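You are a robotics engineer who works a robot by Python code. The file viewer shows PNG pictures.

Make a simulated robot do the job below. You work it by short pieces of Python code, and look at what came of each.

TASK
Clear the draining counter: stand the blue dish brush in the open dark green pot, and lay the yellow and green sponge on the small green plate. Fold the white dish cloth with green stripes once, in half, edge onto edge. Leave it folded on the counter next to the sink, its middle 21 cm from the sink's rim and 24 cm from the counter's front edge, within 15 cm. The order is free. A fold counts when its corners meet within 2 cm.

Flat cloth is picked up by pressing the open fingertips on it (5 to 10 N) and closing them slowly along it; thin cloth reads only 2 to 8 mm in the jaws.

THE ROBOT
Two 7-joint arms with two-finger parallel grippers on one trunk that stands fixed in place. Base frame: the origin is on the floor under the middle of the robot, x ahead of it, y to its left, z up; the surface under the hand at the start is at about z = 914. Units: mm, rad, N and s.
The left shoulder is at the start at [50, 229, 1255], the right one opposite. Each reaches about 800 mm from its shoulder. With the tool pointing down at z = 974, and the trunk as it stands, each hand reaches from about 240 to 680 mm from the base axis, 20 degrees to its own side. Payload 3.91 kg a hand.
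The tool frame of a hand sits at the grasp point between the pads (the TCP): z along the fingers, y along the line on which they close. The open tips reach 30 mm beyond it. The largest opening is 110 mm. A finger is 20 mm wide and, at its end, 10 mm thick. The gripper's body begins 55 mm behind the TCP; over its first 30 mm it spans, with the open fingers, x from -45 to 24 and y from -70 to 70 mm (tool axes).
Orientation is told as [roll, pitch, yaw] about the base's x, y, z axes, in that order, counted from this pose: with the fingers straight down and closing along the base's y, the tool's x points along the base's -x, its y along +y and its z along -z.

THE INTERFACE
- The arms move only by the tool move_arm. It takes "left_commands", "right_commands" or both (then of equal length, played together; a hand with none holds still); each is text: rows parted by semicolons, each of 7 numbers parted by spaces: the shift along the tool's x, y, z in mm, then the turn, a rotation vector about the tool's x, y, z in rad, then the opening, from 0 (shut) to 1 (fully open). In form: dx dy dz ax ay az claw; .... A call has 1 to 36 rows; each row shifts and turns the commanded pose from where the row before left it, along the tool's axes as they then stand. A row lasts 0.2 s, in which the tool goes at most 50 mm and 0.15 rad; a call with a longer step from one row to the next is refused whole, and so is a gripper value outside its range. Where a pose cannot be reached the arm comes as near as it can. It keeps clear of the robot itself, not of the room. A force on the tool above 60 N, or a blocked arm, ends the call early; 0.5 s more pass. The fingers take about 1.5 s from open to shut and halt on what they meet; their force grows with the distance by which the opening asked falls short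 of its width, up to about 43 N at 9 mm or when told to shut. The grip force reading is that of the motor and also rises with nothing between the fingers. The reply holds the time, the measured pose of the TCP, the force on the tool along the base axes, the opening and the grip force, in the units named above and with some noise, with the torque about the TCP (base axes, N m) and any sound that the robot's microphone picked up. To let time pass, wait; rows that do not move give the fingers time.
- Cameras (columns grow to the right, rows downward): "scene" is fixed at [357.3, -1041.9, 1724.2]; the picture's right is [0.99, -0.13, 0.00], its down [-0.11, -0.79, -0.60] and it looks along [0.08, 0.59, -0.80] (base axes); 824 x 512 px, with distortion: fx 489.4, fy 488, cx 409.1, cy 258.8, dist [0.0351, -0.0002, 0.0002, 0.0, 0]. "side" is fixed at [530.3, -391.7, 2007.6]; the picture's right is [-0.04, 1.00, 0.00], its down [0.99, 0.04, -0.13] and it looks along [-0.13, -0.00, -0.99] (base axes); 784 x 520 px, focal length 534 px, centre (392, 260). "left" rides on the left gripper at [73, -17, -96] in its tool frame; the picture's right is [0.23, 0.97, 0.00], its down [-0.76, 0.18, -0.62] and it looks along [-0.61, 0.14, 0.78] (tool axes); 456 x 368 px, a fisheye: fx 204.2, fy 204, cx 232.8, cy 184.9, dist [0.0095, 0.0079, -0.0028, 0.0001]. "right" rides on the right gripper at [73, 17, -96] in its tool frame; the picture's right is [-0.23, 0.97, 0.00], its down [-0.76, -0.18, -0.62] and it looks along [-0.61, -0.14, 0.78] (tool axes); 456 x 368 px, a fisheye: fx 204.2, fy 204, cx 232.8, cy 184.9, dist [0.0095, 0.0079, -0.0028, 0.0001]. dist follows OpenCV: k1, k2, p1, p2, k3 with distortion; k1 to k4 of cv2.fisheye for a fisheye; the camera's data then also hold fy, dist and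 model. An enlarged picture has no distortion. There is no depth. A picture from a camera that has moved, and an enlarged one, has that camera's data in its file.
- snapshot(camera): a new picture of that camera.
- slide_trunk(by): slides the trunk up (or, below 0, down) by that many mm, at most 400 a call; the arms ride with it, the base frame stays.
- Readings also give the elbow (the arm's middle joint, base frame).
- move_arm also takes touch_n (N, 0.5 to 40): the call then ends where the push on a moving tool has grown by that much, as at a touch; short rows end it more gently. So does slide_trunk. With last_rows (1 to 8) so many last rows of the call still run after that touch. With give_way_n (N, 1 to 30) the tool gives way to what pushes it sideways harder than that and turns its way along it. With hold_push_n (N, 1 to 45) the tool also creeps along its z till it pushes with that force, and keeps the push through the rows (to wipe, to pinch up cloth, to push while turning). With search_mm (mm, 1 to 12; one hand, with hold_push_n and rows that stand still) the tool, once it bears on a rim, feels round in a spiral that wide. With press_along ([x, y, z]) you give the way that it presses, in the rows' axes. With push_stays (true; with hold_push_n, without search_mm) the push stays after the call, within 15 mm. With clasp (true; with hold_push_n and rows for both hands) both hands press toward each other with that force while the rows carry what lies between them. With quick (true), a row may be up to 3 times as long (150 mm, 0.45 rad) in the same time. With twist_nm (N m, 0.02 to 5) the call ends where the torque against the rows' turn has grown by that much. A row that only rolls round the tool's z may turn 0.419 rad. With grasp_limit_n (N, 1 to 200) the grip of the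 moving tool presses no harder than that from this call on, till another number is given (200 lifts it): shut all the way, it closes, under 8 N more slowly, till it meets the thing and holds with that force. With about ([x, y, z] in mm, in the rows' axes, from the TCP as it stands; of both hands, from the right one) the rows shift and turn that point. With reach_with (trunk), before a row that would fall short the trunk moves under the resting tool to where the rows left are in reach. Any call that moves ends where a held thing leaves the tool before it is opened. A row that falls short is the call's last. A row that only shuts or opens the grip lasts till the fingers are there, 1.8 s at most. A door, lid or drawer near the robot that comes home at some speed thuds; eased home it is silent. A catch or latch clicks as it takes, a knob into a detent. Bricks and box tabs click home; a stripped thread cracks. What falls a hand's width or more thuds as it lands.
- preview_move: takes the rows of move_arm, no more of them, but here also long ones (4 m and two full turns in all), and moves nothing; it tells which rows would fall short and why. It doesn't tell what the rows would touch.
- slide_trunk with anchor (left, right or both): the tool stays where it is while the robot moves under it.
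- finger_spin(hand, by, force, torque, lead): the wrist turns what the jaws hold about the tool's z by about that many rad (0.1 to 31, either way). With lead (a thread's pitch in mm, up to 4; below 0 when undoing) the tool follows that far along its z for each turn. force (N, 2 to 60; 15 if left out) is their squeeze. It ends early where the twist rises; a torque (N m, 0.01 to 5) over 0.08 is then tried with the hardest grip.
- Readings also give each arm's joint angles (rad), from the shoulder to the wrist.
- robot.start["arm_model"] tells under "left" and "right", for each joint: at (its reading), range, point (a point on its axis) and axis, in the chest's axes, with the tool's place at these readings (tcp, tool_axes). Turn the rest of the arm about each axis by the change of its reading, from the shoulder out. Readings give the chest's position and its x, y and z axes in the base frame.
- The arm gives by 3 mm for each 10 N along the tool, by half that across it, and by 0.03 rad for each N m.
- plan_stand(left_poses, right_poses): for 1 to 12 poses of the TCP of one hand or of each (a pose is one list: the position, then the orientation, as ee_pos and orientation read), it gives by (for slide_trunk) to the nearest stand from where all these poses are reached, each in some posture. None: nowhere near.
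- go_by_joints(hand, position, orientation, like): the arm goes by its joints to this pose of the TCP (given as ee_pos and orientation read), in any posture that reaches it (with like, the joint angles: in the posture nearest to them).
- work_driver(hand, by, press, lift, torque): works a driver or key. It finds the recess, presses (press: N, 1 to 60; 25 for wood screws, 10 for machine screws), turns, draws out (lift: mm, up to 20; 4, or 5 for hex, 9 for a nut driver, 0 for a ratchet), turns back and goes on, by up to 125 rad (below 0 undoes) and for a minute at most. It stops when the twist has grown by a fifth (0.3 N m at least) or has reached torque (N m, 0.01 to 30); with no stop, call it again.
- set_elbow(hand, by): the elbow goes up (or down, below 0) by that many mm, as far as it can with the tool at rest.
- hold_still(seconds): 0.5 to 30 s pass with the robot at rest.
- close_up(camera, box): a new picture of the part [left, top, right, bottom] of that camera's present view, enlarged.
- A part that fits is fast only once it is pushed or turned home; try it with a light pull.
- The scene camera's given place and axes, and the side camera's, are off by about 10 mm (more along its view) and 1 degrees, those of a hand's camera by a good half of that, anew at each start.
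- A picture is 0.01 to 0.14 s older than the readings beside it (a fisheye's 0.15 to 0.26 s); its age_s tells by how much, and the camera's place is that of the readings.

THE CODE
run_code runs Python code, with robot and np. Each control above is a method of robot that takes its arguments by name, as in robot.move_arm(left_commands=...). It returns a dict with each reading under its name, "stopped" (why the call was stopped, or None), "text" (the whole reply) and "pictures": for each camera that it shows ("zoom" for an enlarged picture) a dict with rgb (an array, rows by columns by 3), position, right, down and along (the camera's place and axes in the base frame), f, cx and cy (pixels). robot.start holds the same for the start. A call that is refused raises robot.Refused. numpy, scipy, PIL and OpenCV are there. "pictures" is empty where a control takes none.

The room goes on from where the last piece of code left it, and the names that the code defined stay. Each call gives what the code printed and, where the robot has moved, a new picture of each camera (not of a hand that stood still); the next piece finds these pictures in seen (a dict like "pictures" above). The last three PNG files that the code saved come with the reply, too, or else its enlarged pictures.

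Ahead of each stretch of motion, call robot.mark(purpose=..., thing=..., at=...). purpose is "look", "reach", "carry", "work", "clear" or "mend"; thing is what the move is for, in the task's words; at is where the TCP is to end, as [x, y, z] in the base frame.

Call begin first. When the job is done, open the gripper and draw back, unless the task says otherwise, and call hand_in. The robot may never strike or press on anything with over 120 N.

Request:
begin()

```text
The code runs in /workdir/runs/start0.
t: 0.0
left_ee_pos: [415.2, -33.7, 1186.6]
left_orientation: [0.001, 0.0, -0.001]
left_force: [1.6, 1.1, 0.2]
left_torque: [0.04, -0.02, 0.01]
left_width: 109.8
left_grasp_force: 0.1
left_joint angles: [1.806, 0.152, -1.468, 1.539, -1.339, 1.712, -1.724]
left_elbow: [349.2, 257.1, 1325.9]
right_ee_pos: [307.5, -387.4, 1196.3]
right_orientation: [-0.002, 0.0, 0.002]
right_force: [0.3, 0.3, -0.3]
right_torque: [-0.03, 0.01, -0.01]
right_width: 110.0
right_grasp_force: 0.0
right_joint angles: [0.202, 1.693, 0.202, 2.133, -1.243, 1.843, -2.534]
right_elbow: [60.4, -536.1, 1301.1]
trunk travel left (down, up): [-475.0, 28.0]
chest position: [-0.4, 0.5, 1255.4]
chest axes: [[1.0, 0.0, 0.0], [0.0, 1.0, 0.0], [0.0, 0.0, 1.0]]
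at 0 s; pictures: scene, right, left, side
```

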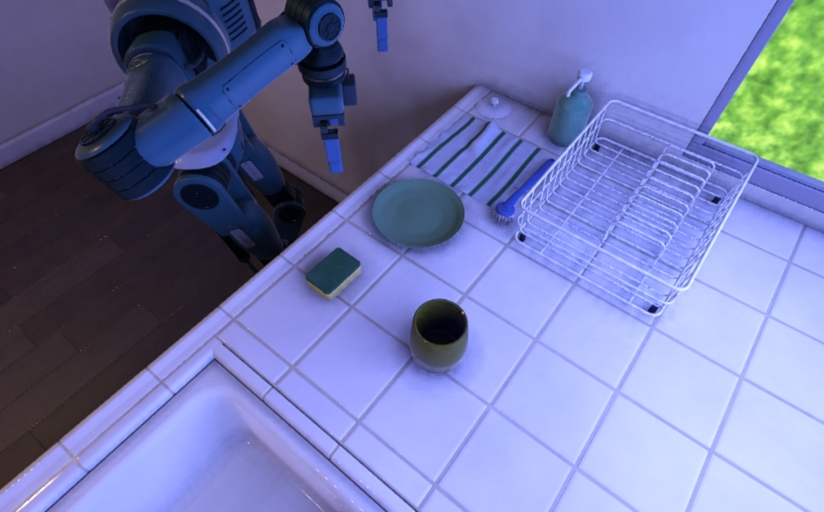

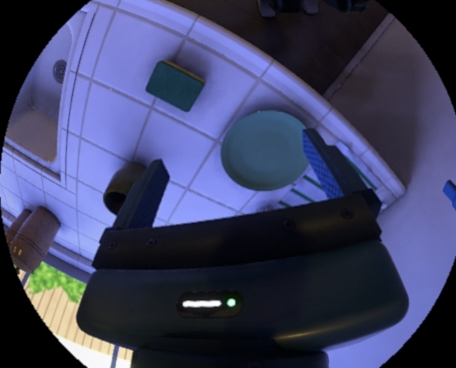

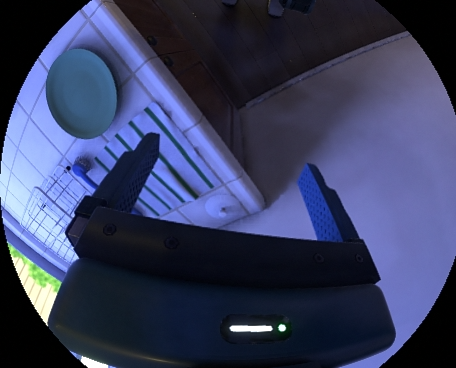

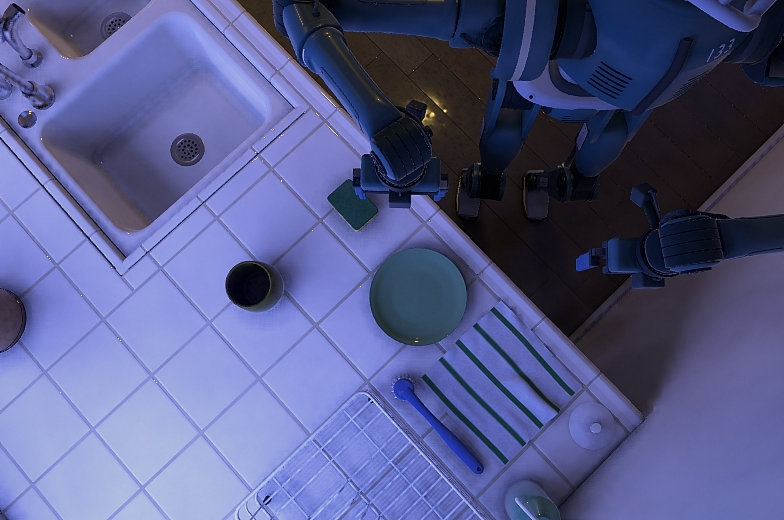

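```python
from PIL import Image
import cv2
print(robot.start.keys())
P=robot.start['pictures']
for k,v in P.items():
    print(k,{a:b for a,b in v.items() if a!='rgb'})
def save(name,pic,scale=1):
    im=Image.fromarray(pic['rgb'].astype(np.uint8))
    if scale!=1: im=im.resize((int(im.width*scale),int(im.height*scale)),Image.LANCZOS)
    im.save(name)
z1=robot.close_up(camera='side',box=[380,280,640,500])['pictures']['zoom']
print({a:b for a,b in z1.items() if a!='rgb'},z1['rgb'].shape)
z2=robot.close_up(camera='scene',box=[390,80,610,250])['pictures']['zoom']
z3=robot.close_up(camera='side',box=[200,140,480,360])['pictures']['zoom']
save('z1.png',z1);save('z2.png',z2);save('z3.png',z3)
print(robot.start['arm_model'])
```

```text
dict_keys(['stopped', 'text', 't', 'left_ee_pos', 'left_orientation', 'left_force', 'left_torque', 'left_width', 'left_grasp_force', 'left_joint angles', 'left_elbow', 'right_ee_pos', 'right_orientation', 'right_force', 'right_torque', 'right_width', 'right_grasp_force', 'right_joint angles', 'right_elbow', 'trunk travel left (down, up)', 'chest position', 'chest axes', 'pictures', 'arm_model'])
scene {'position': array([  357.3, -1041.9,  1724.2]), 'right': array([ 0.991 , -0.1336,  0.    ]), 'down': array([-0.1068, -0.7926, -0.6002]), 'along': array([ 0.0802,  0.5949, -0.7998]), 'f': 489.4, 'cx': 409.1, 'cy': 258.8, 'fy': 488.0, 'dist': array([ 0.0351, -0.0002,  0.0002,  0.    ,  0.    ]), 'model': 'radial', 'age_s': 0.025}
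right {'position': array([ 235.6, -370.3, 1291.7]), 'right': array([2.266e-01, 9.740e-01, 3.000e-04]), 'down': array([ 0.7614, -0.1773,  0.6235]), 'along': array([ 0.6074, -0.1411, -0.7818]), 'f': 204.2, 'cx': 232.8, 'cy': 184.9, 'fy': 204.0, 'dist': array([ 0.0095,  0.0079, -0.0028,  0.0001]), 'model': 'fisheye', 'age_s': 0.216}
left {'position': array([ 342.8,  -50. , 1281. ]), 'right': array([-0.2277,  0.9737,  0.0017]), 'down': array([0.7612, 0.1769, 0.6239]), 'along': array([ 0.6072,  0.1434, -0.7815]), 'f': 204.2, 'cx': 232.8, 'cy': 184.9, 'fy': 204.0, 'dist': array([ 0.0095,  0.0079, -0.0028,  0.0001]), 'model': 'fisheye', 'age_s': 0.227}
side {'position': array([ 530.3, -391.7, 2007.6]), 'right': array([-0.0367,  0.9993,  0.    ]), 'down': array([ 0.9903,  0.0364, -0.1341]), 'along': array([-0.1341, -0.0049, -0.991 ]), 'f': 534.0, 'cx': 392.0, 'cy': 260.0, 'age_s': 0.03}
{'position': array([ 530.3, -391.7, 2007.6]), 'right': array([-0.0367,  0.9993,  0.    ]), 'down': array([ 0.9903,  0.0364, -0.1341]), 'along': array([-0.1341, -0.0049, -0.991 ]), 'f': 1262.3, 'cx': 113.1, 'cy': -47.3, 'age_s': 0.03} (520, 784, 3)
{'left': {'at': [1.80694, 0.15097, -1.46835, 1.53921, -1.33954, 1.71304, -1.72491], 'range': [[-1.15192, 2.96706], [-0.40143, 2.56563], [-2.56563, 2.56563], [0.03491, 2.51327], [-2.86234, 2.86234], [-2.00713, 2.00713], [-3.00197, 3.00197]], 'point': [[50.0, 164.6, 0.0], [50.0, 229.0, 0.0], [139.4, 243.0, 21.5], [350.4, 256.0, 74.4], [384.1, 165.7, 92.5], [415.1, -33.8, 121.4], [415.1, -33.8, 66.4]], 'axis': [[0.0, -1.0, 0.0], [-0.2339, 0.0, 0.9722], [-0.9612, -0.1505, -0.2313], [0.2477, -0.1011, -0.9636], [-0.152, 0.9782, -0.1417], [0.9881, 0.1535, 0.0], [0.0, 0.0, 1.0]], 'slides': [False, False, False, False, False, False, False], 'tcp': [415.1, -33.8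, -68.6], 'tool_axes': [[-1.0, 0.0, 0.0], [0.0, 1.0, 0.0], [0.0, 0.0, -1.0]]}, 'right': {'at': [0.20228, 1.69245, 0.20246, 2.13297, -1.2432, 1.84254, -2.53474], 'range': [[-1.15192, 2.96706], [-0.40143, 2.56563], [-2.56563, 2.56563], [0.03491, 2.51327], [-2.86234, 2.86234], [-2.00713, 2.00713], [-3.00197, 3.00197]], 'point': [[50.0, -164.6, 0.0], [50.0, -229.0, 0.0], [47.7, -321.3, 11.1], [60.8, -536.2, 44.7], [146.2, -500.0, 76.7], [307.5, -387.8, 131.5], [307.5, -387.8, 76.5]], 'axis': [[0.0, -1.0, 0.0], [-0.9796, 0.0, -0.2008], [-0.0244, -0.9926, 0.1189], [-0.3923, 0.1189, 0.9121], [0.791, 0.5497, 0.2685], [-0.5707, 0.8211, 0.0002], [0.0, 0.0003, -1.0]], 'slides': [False, False, False, False, False, False, False], 'tcp': [307.5, -387.8, -58.5], 'tool_axes': [[-1.0, -0.0006, 0.0], [-0.0006, 1.0, 0.0003], [0.0, 0.0003, -1.0]]}}
at 0 s; pictures: z1.png, z2.png, z3.png
```

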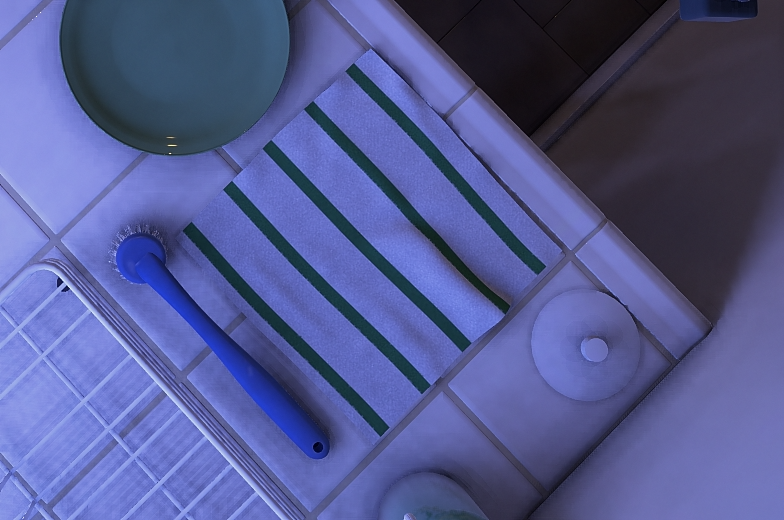

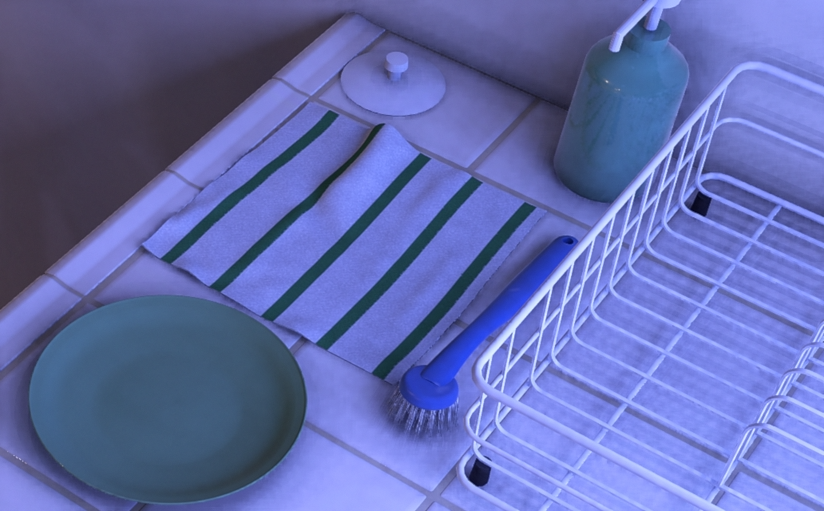

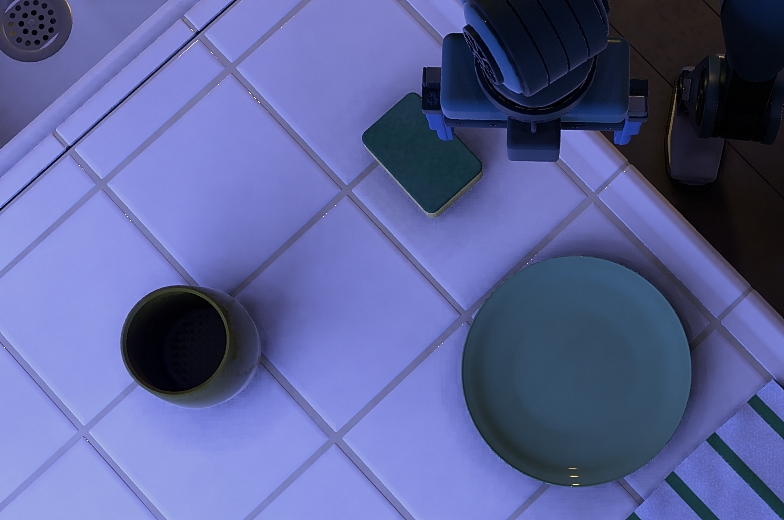

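```python
def ray(c,u,v):
    fx=c['f'];fy=c.get('fy',fx)
    K=np.array([[fx,0,c['cx']],[0,fy,c['cy']],[0,0,1.]])
    pt=np.array([[[u,v]]],float)
    m=c.get('model')
    if m=='fisheye':
        xd=(u-c['cx'])/fx; yd=(v-c['cy'])/fy; td=np.hypot(xd,yd); k=c['dist']; t=td
        for _ in range(20):
            t-= (t*(1+k[0]*t**2+k[1]*t**4+k[2]*t**6+k[3]*t**8)-td)/(1+3*k[0]*t**2+5*k[1]*t**4+7*k[2]*t**6+9*k[3]*t**8)
        s=np.sin(t)/max(td,1e-9); d=np.array([xd*s,yd*s,np.cos(t)])
    elif m=='radial':
        p=cv2.undistortPoints(pt,K,np.array(c['dist']))[0,0]; d=np.array([p[0],p[1],1])
    else:
        d=np.array([(u-c['cx'])/fx,(v-c['cy'])/fy,1])
    w=d[0]*np.array(c['right'])+d[1]*np.array(c['down'])+d[2]*np.array(c['along'])
    return np.array(c['position'],float),w/np.linalg.norm(w)
def onz(c,u,v,z=914):
    o,d=ray(c,u,v); return o+d*(z-o[2])/d[2]
def proj(c,p):
    q=np.array(p,float)-np.array(c['position']); d=np.array([q@c['right'],q@c['down'],q@c['along']])
    fx=c['f'];fy=c.get('fy',fx); m=c.get('model')
    if m=='fisheye':
        r=np.hypot(d[0],d[1]); t=np.arctan2(r,d[2]); k=c['dist']; td=t*(1+k[0]*t**2+k[1]*t**4+k[2]*t**6+k[3]*t**8)
        x,y=d[0]/r*td,d[1]/r*td
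    else:
        x,y=d[0]/d[2],d[1]/d[2]
        if m=='radial':
            k=c['dist'];r2=x*x+y*y; s=1+k[0]*r2+k[1]*r2*r2+k[4]*r2**3
            x,y=x*s+2*k[2]*x*y+k[3]*(r2+2*x*x), y*s+k[2]*(r2+2*y*y)+2*k[3]*x*y
    return np.array([fx*x+c['cx'],fy*y+c['cy']])
def tri(*obs):
    A=np.zeros((3,3));b=np.zeros(3);rs=[]
    for c,u,v in obs:
        o,d=ray(c,u,v);M=np.eye(3)-np.outer(d,d);A+=M;b+=M@o;rs.append((o,M))
    p=np.linalg.solve(A,b)
    return p,[float(np.linalg.norm(M@(p-o))) for o,M in rs]
np.set_printoptions(precision=1,suppress=True)
print('cloth corners')
for a,b in [((372,49),(141,245)),((564,251),(312,101)),((374,445),(547,210)),((176,237),(392,385))]:
    print(tri((z1,*a),(z2,*b)), onz(z1,*a), onz(z2,*b))
print('brush hole',tri((z1,318,447),(z2,567,240)))
print('brush head',tri((z1,141,258),(z2,429,385)))
print('lid knob',tri((z1,594,349),(z2,397,58)))
print('tile',tri((z1,443,388),(z2,470,170)),tri((z1,58,238),(z2,434,496)))
S=P['side'];C=P['scene']
for n,s in [('side',S),('scene',C)]:
    save(n+'2.png',P[n],2)
```

```text
cloth corners
(array([ 467.3, -178.3,  944.9]), [7.312131221802139, 7.312131221802063]) [ 458.1 -170.2  914. ] [ 478.9 -146.7  914. ]
(array([631.1, -20.7, 946.5]), [11.227687673931705, 11.227687673931614]) [623.1  -6.  914. ] [653.7  18.4 914. ]
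(array([ 791.7, -173.9,  938.1]), [11.096943866030655, 11.096943866030353]) [ 786.6 -165.5  914. ] [ 816.5 -149.4  914. ]
(array([ 629.5, -338.2,  932.6]), [7.850261606967961, 7.850261606968092]) [ 623.6 -334.8  914. ] [ 643.7 -323.6  914. ]
brush hole (array([ 791.8, -220.8,  947.8]), [10.327650049260992, 10.327650049260873])
brush head (array([ 644.8, -367.6,  961.8]), [7.933119692228842, 7.933119692228925])
lid knob (array([704.5,  -6.8, 971.9]), [11.408701215060503, 11.408701215060338])
tile (array([ 744.4, -117.7,  938.2]), [10.573783253876963, 10.573783253876924]) (array([ 635.4, -437.2,  925.4]), [8.7790186063931, 8.779018606393333])
at 0 s; pictures: side2.png, scene2.png
```

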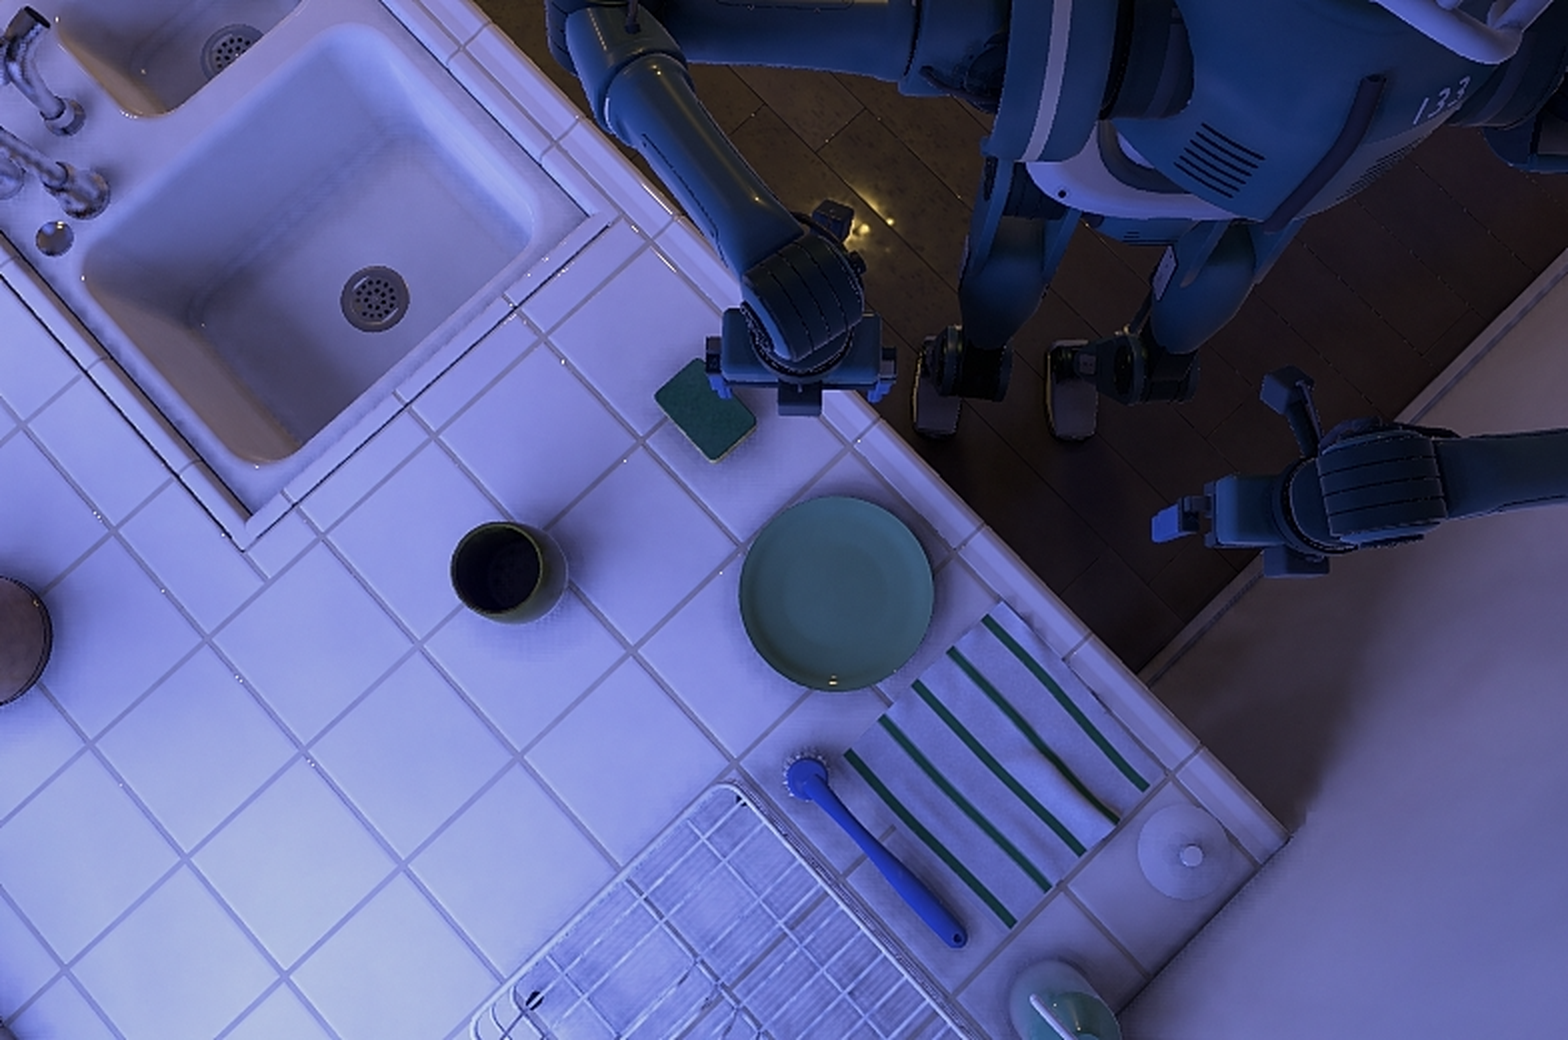

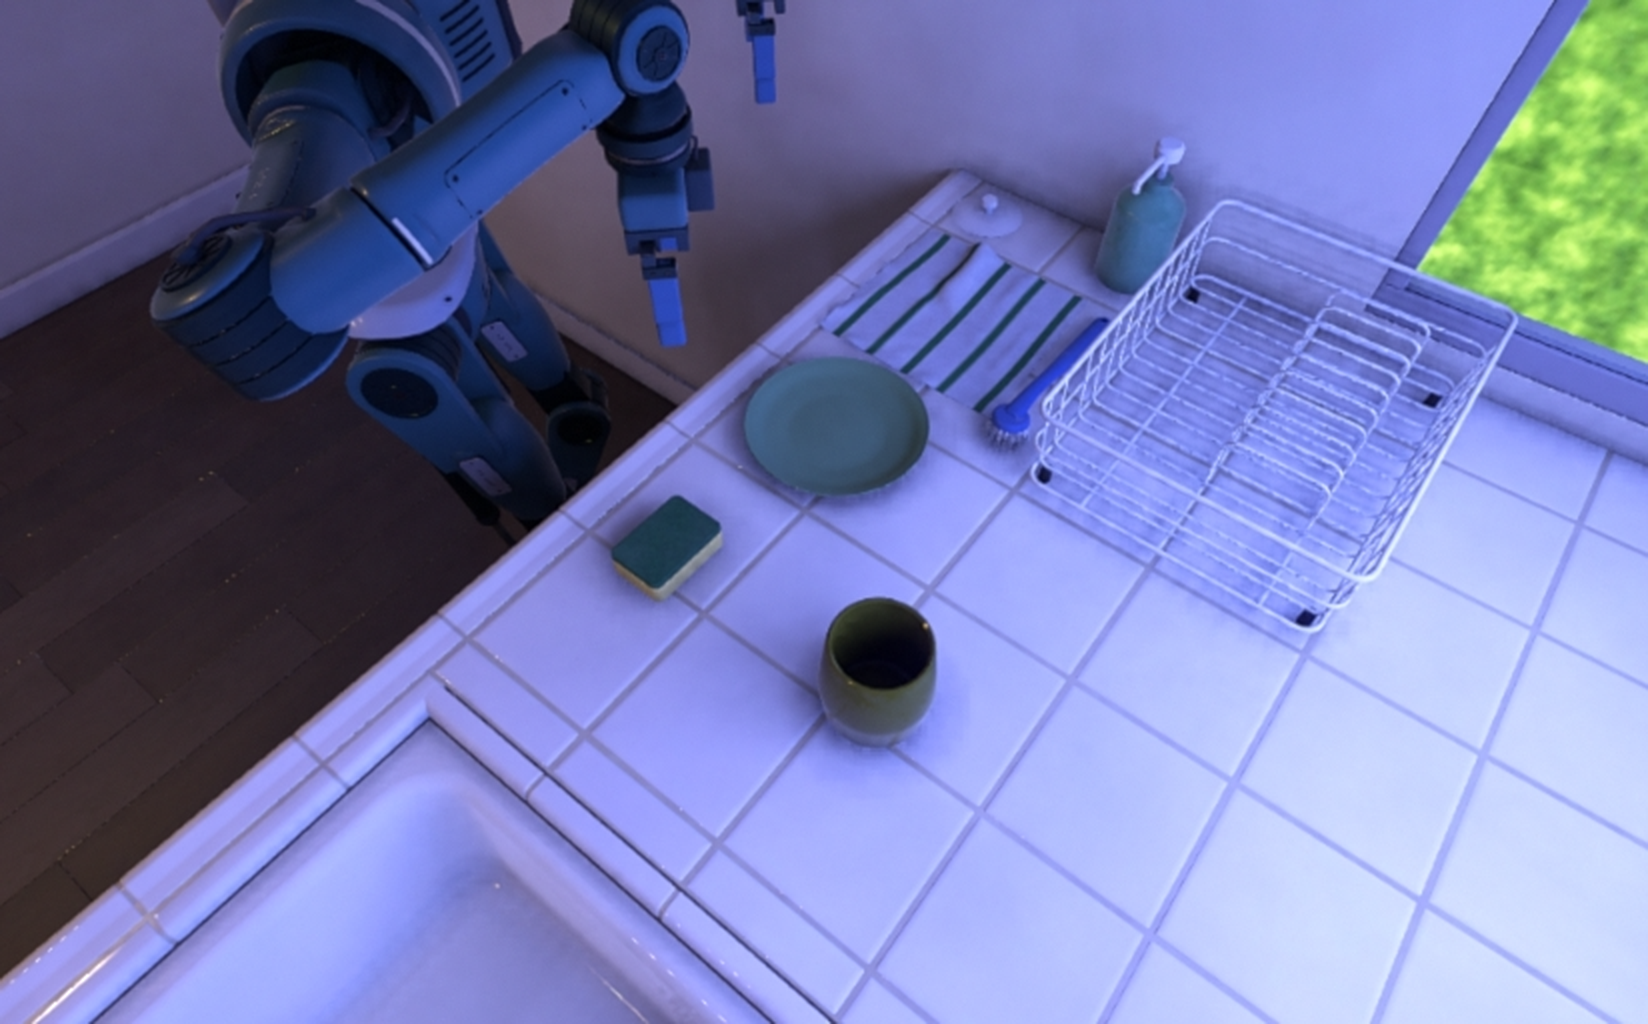

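```python
from scipy.optimize import least_squares
from scipy.spatial.transform import Rotation as Rot
from scipy import ndimage as ndi
sideG={(0,0):(650,240),(0,1):(545,338),(0,2):(435,436),(0,3):(323,537),(0,4):(208,639),(0,5):(90,743),(1,1):(643,441),(1,3):(420,645),(1,4):(303,752),(1,5):(185,860),(1,6):(65,969),(2,0):(850,445),(2,2):(632,650),(2,3):(518,757),(2,4):(402,866),(2,5):(283,978),(3,0):(953,552),(3,2):(734,763),(5,0):(1171,776),(5,1):(1062,886),(5,2):(953,998)}
sceneG={(0,0):(468,638),(0,1):(583,733),(0,2):(716,843),(0,3):(872,971),(1,0):(587,531),(1,1):(702,613),(1,3):(981,811),(1,4):(1151,934),(2,0):(693,438),(2,1):(806,510),(2,2):(929,590),(2,3):(1071,679),(2,4):(1234,782),(2,5):(1423,902),(3,2):(1015,489),(3,3):(1151,566),(3,4):(1305,653),(3,5):(1483,754),(4,5):(1537,630),(5,5):(1579,523)}
for n,G in [('side',sideG),('scene',sceneG)]:
    A=[];B=[]
    for (i,j),(u,v) in G.items():
        p=onz(P[n],u/2,v/2);A.append([1,i,j]);B.append(p[:2])
    X,*_=np.linalg.lstsq(np.array(A,float),np.array(B),rcond=None)
    print(n,X,np.abs(np.array(A)@X-np.array(B)).max())
    if n=='side':Xs=X
from PIL import ImageDraw
def overlay(pic,name,pts,scale=3,gamma=0.7):
    a=(255*(pic['rgb']/255.)**gamma).astype(np.uint8)
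    im=Image.fromarray(a).resize((int(a.shape[1]*scale),int(a.shape[0]*scale)),Image.BICUBIC);d=ImageDraw.Draw(im)
    for lab,p in pts:
        u,v=(proj(pic,p))*scale
        d.ellipse([u-3,v-3,u+3,v+3],outline=(255,0,0));d.text((u+5,v+3),str(lab),fill=(255,255,0))
    im.save(name)
gp=[((i,j),[*(np.array([1,i,j])@Xs),914]) for i in range(-1,6) for j in range(0,5)]
overlay(P['left'],'l.png',gp);overlay(P['right'],'r.png',gp)
```

```text
side [[  86.6 -550.3]
 [ 107.9  109.6]
 [ 109.8 -107.3]] 2.235145938886717
scene [[  91.9 -535.2]
 [ 112.6  110.5]
 [ 109.  -113.2]] 2.4290483098877758
at 0 s; pictures: l.png, r.png
```

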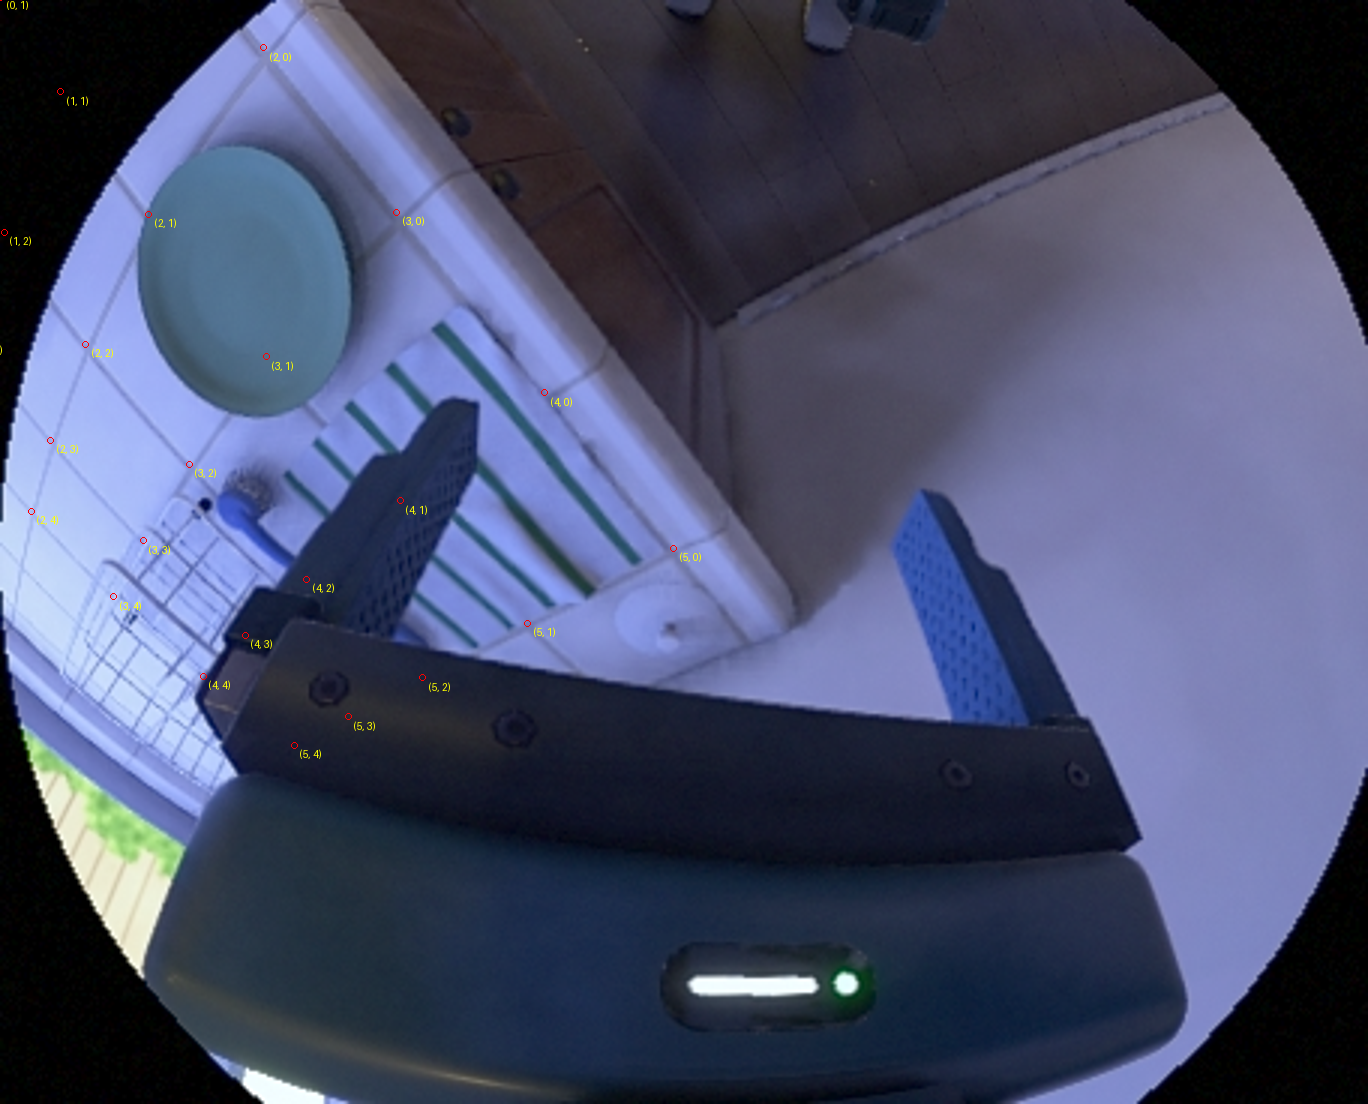

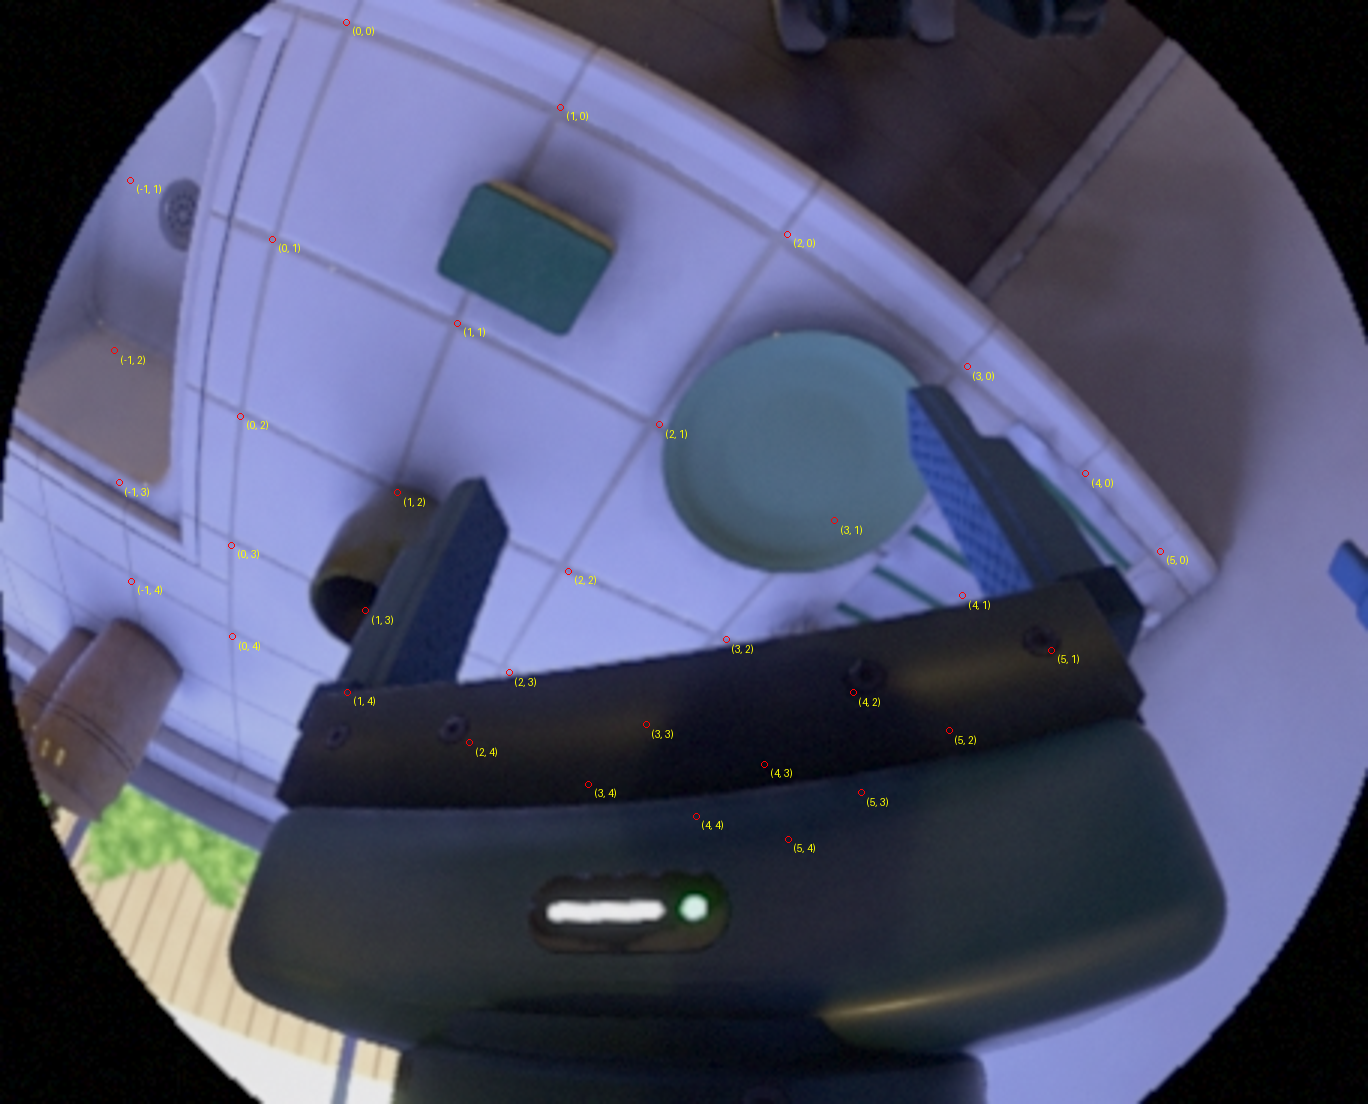

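```python
def zoom(cam,box):
    return robot.close_up(camera=cam,box=box)['pictures']['zoom']
def show(pic,name,gamma=0.7,scale=1,pts=()):
    overlay(pic,name,pts,scale=scale,gamma=gamma)
za=zoom('scene',[290,0,430,180]);zb=zoom('side',[335,150,465,230]);zc=zoom('side',[560,220,680,300])
def tips(pos):
    return [('',np.array(pos)+[sx*10,sy*y,-30]) for sx in(-1,1) for sy in(-1,1) for y in (55,65)]
tp=tips(robot.start['left_ee_pos'])+tips(robot.start['right_ee_pos'])
show(za,'a.png',0.6,2,tp);show(zb,'b.png',0.6,1.5,tp);show(zc,'c.png',0.6,1.5,tp)
```

```text
at 0 s; pictures: a.png, b.png, c.png
```

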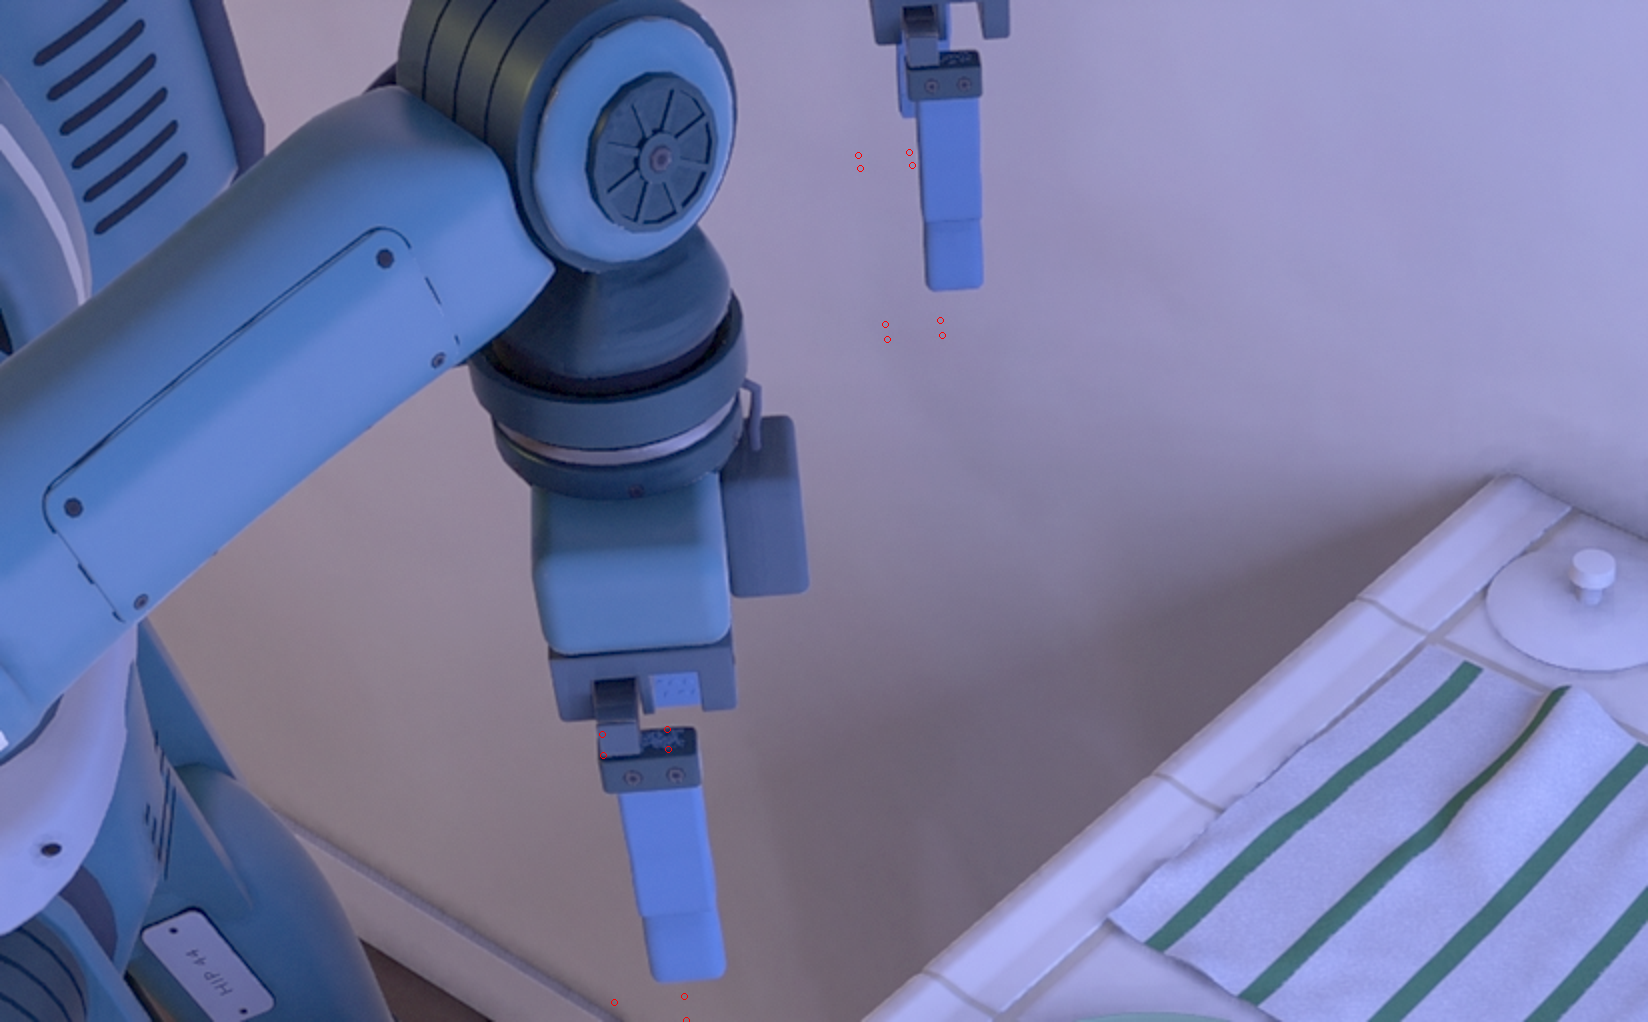

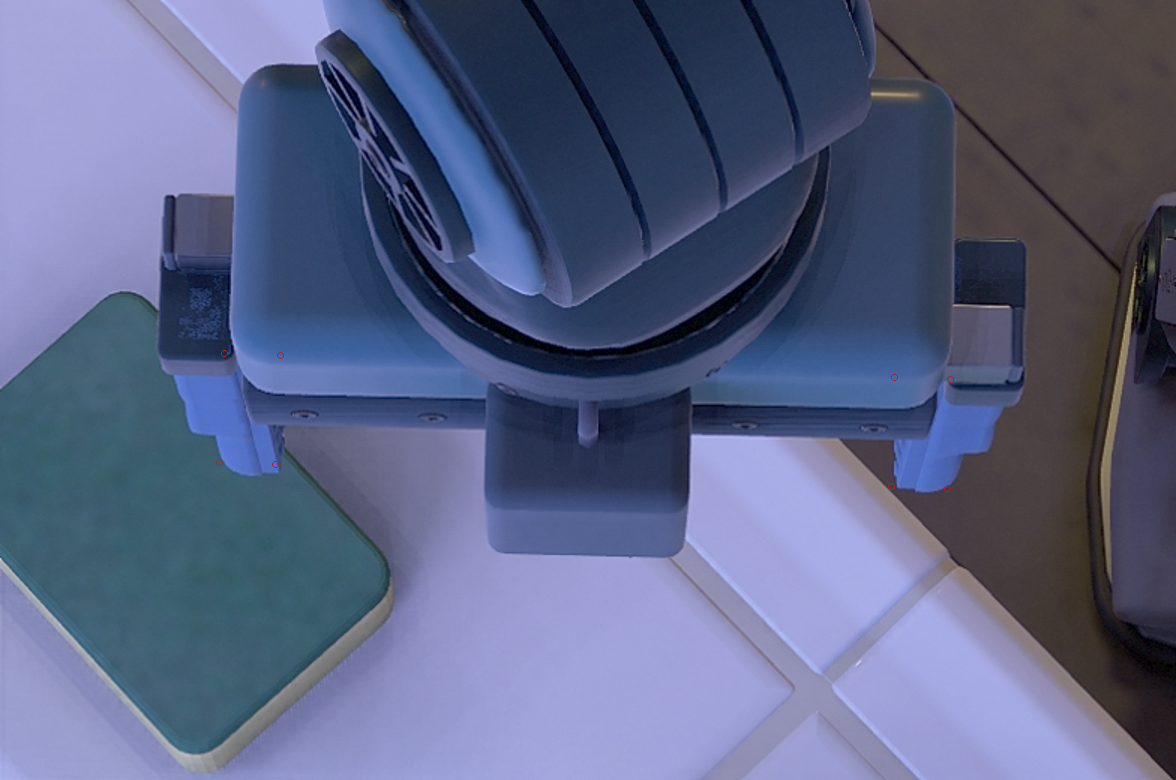

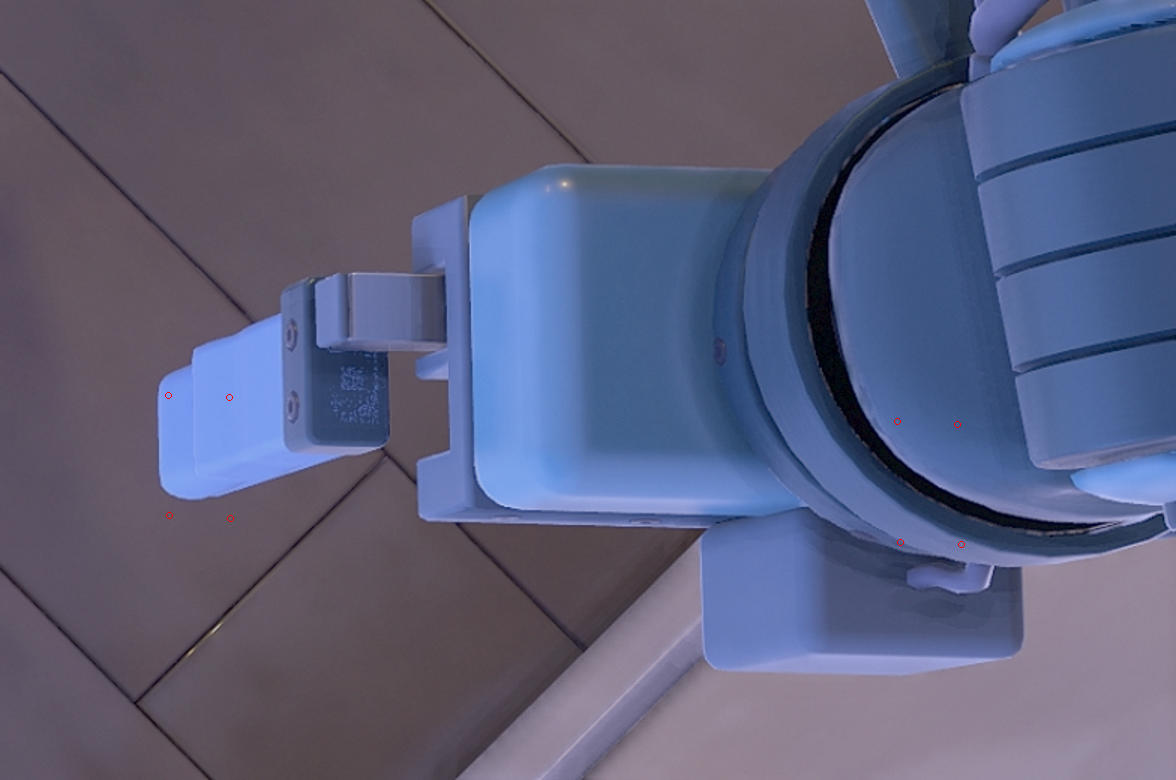

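```python
def projN(c,Ps):
    return np.array([proj(c,p) for p in Ps])
def projV(c,Ps):
    q=np.asarray(Ps,float)-np.array(c['position']); X=q@c['right'];Y=q@c['down'];Z=q@c['along']
    fx=c['f'];fy=c.get('fy',fx); m=c.get('model')
    if m=='fisheye':
        r=np.hypot(X,Y)+1e-9; t=np.arctan2(r,Z); k=c['dist']; td=t*(1+k[0]*t**2+k[1]*t**4+k[2]*t**6+k[3]*t**8)
        x,y=X/r*td,Y/r*td
    else:
        x,y=X/Z,Y/Z
        if m=='radial':
            k=c['dist'];r2=x*x+y*y; s=1+k[0]*r2+k[1]*r2*r2+k[4]*r2**3
            x,y=x*s+2*k[2]*x*y+k[3]*(r2+2*x*x), y*s+k[2]*(r2+2*y*y)+2*k[3]*x*y
    return np.stack([fx*x+c['cx'],fy*y+c['cy']],-1)
ea0=Xs[1]/np.linalg.norm(Xs[1]);eb0=np.array([ea0[1],-ea0[0]])
def refine(c,p,R=22):
    g=c['rgb'].astype(float).mean(2)
    p=np.array(p,float)
    for it in range(2):
        s=np.arange(-R,R+.1,.5);A,B=np.meshgrid(s,s,indexing='ij')
        W=np.stack([p[0]+A*ea0[0]+B*eb0[0],p[1]+A*ea0[1]+B*eb0[1],A*0+914],-1)
        uv=projV(c,W); I=ndi.map_coordinates(g,[uv[...,1],uv[...,0]],order=3,mode='nearest')
        o=[]
        for ax in(1,0):
            pr=np.median(I,axis=ax); r=ndi.gaussian_filter1d(pr,4,order=2)
            m=np.abs(s)<=10; o.append(s[m][np.argmax(r[m])])
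        p[:2]+=o[0]*ea0+o[1]*eb0
    return proj(c,p)
obs=[]
for n,G in [('side',sideG),('scene',sceneG)]:
    for ij,(u,v) in G.items():
        uv=refine(P[n],onz(P[n],u/2,v/2)); obs.append((n,ij,uv))
for n,L in [('left',[(2,0),(3,0),(5,0),(2,2),(3,2),(2,3)]),('right',[(0,0),(1,0),(2,0),(3,0),(0,1),(1,1),(2,1),(0,2),(2,2),(0,3)])]:
    for ij in L:
        obs.append((n,ij,refine(P[n],[*(np.array([1,*ij])@Xs),914])))
def adj(c,x):
    R=Rot.from_rotvec(x[3:6]).as_matrix();d=dict(c);d['position']=np.array(c['position'])+x[:3]
    for k in('right','down','along'):d[k]=R@np.array(c[k])
    return d
Lp=np.array(robot.start['left_ee_pos']);Rp=np.array(robot.start['right_ee_pos'])
fobs=[('scene',za,Rp+[0,-64,-29],(689/2,980/2)),('scene',za,Lp+[0,-64,-29],(955/2,289/2)),
      ('side',zb,Rp+[10,-55,-30],(281/1.5,473/1.5)),('side',zb,Rp+[10,55,-30],(896/1.5,488/1.5)),('side',zc,Lp+[0,-64.5,-29],(160/1.5,437/1.5))]
names=['side','scene','left','right']
def res(x,verbose=False):
    cs={n:x[6*k:6*k+6] for k,n in enumerate(names)}
    ox,oy,th,pitch,z0=x[24:29];a=np.array([np.cos(th),np.sin(th)]);b=np.array([a[1],-a[0]])
    r=[]
    for n,(i,j),uv in obs:
        p=np.array([ox,oy])+pitch*(i*a+j*b)
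        r+=list((proj(adj(P[n],cs[n]),[*p,z0])-uv)/0.4)
    for n,c,p,uv in fobs:
        r+=list((proj(adj(c,cs[n]),p)-uv)/(c['f']/800*1.2))
    for n in names:
        s=1 if n in('side','scene') else .55
        r+=list(cs[n][:3]/(8*s))+list(cs[n][3:]/(0.012*s))
    r.append((z0-914)/2)
    return np.array(r)
x0=np.r_[np.zeros(24),Xs[0],np.arctan2(ea0[1],ea0[0]),153.6,914]
sol=least_squares(res,x0,loss='soft_l1',x_scale=np.r_[np.tile([1,1,1,.001,.001,.001],4),1,1,.001,.2,1])
np.set_printoptions(precision=3,suppress=True)
X=sol.x;print(X[:24].reshape(4,6),X[24:]);r=res(X);print(np.round(r[:2*len(obs)+10],1))
np.set_printoptions(precision=1,suppress=True)
CAL={n:X[6*k:6*k+6] for k,n in enumerate(names)}
O=np.array([X[24],X[25],0]);TH=X[26];EA=np.array([np.cos(TH),np.sin(TH),0]);EB=np.array([EA[1],-EA[0],0]);EZ=np.array([0,0,1.])
def ab(p): 
    p=np.asarray(p,float);return np.stack([(p-O)@EA,(p-O)@EB,p[...,2]],-1)
def W(a,b,z=914): return O+a*EA+b*EB+z*EZ
HC={}
for n in('left','right'):
    M=np.array([P[n]['right'],P[n]['down'],P[n]['along']]).T
    HC[n]=(M.T@CAL[n][:3],M.T@CAL[n][3:])
def fix(c,n):
    if n in HC:
        M=np.array([c['right'],c['down'],c['along']]).T
        return adj(c,np.r_[M@HC[n][0],M@HC[n][1]])
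    return adj(c,CAL[n])
def zoom(cam,box):
    return fix(robot.close_up(camera=cam,box=box)['pictures']['zoom'],cam)
Z1=fix(z1,'side');Z2=fix(z2,'scene');Z3=fix(z3,'side');S=fix(P['side'],'side');C=fix(P['scene'],'scene')
def T(*o):
    p,e=tri(*o);return 'xyz',p,'ab',ab(p),round(max(e),1)
for a,b in [((372,49),(141,245)),((564,251),(312,101)),((374,445),(547,210)),((176,237),(392,385))]:
    print(T((Z1,*a),(Z2,*b)), ab(onz(Z1,*a,916)), ab(onz(Z2,*b,916)))
print('brush hole',T((Z1,318,447),(Z2,567,240)))
print('brush head',T((Z1,141,258),(Z2,429,385)))
print('lid knob',T((Z1,594,349),(Z2,397,58)))
```

```text
[[-2.299  8.165 11.557 -0.012 -0.005 -0.007]
 [-4.358  1.233  2.975 -0.016 -0.001  0.013]
 [-5.981 -1.483  7.253  0.003 -0.003 -0.004]
 [-2.269  2.14  12.892 -0.001 -0.002  0.001]] [  82.94  -554.94     0.787  155.648  914.537]
[ -0.3  -0.4  -0.7   0.6  -1.    0.1   0.8  -1.3   1.5  -2.   -0.2   0.2
   0.2  -0.3   1.7  -2.    1.7  -1.6  -0.5   0.6  -0.1  -0.2  -0.2   0.5
  -2.2   1.4  -1.    1.   -0.7   1.2  -0.2   1.    0.6   2.5   1.7  -1.5
  -0.3   0.9  -0.4  -0.4  10.9 -11.1   0.2  -0.3   0.4   0.4   0.1   0.4
  -0.3  -0.3   0.5  -0.   -1.2   0.2  -2.2  -1.4  -2.8  -1.6  -0.3  -0.3
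   1.    0.2   0.4   1.4   0.4   0.5   1.3   0.3   1.9   0.9   0.1   0.1
  -0.5  -0.2   1.2   1.4   0.3   0.   -1.8  -0.7  -0.5  -0.4   0.9  -0.4
  -3.8  -0.5  -0.2   0.6   0.   -0.2   0.8   0.4  -0.    0.3  -0.5   0.5
   0.3   0.3  -0.2  -0.5   0.1   0.6  -0.   -0.5   0.1  -1.    0.1  -0.2
  -0.1  -0.    0.1   0.5  -0.    0.4  -0.6  -0.6  -0.   -0.4  -0.1  -0.1
  -1.    0.    0.5   0.1]
('xyz', array([ 462.1, -173. ,  917.1]), 'ab', array([538.2,  -1.2, 917.1]), 0.1) [538.4  -1.2 916. ] [539.1  -2.  916. ]
('xyz', array([630.4,  -9.3, 915.3]), 'ab', array([773. ,   2.4, 915.3]), 1.1) [772.2   1.6 916. ] [772.7   3.8 916. ]
('xyz', array([ 793.6, -170.4,  916.4]), 'ab', array([774.1, 231.7, 916.4]), 0.6) [774.  231.2 916. ] [775. 232. 916.]
('xyz', array([ 628. , -339.5,  914.1]), 'ab', array([537.4, 233.9, 914.1]), 0.1) [537.2 233.7 916. ] [535.9 234.7 916. ]
brush hole ('xyz', array([ 793.5, -218.7,  928.2]), 'ab', array([739.8, 265.7, 928.2]), 0.2)
brush head ('xyz', array([ 643.4, -369.5,  945.3]), 'ab', array([527. , 265.9, 945.3]), 0.3)
lid knob ('xyz', array([705.6,   5. , 942.4]), 'ab', array([836.1,  45.5, 942.4]), 0.5)
at 0 s; pictures: none, as the robot has not moved
```

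```python
zp1=zoom('side',[205,245,305,325]);zp2=zoom('scene',[385,285,495,385]);zbr=zoom('scene',[475,140,585,240])
show(zp1,'a.png',0.45,1.3);show(zp2,'b.png',0.5,1.3);show(zbr,'c.png',0.8,1.5)
```

```text
at 0 s; pictures: a.png, b.png, c.png
```

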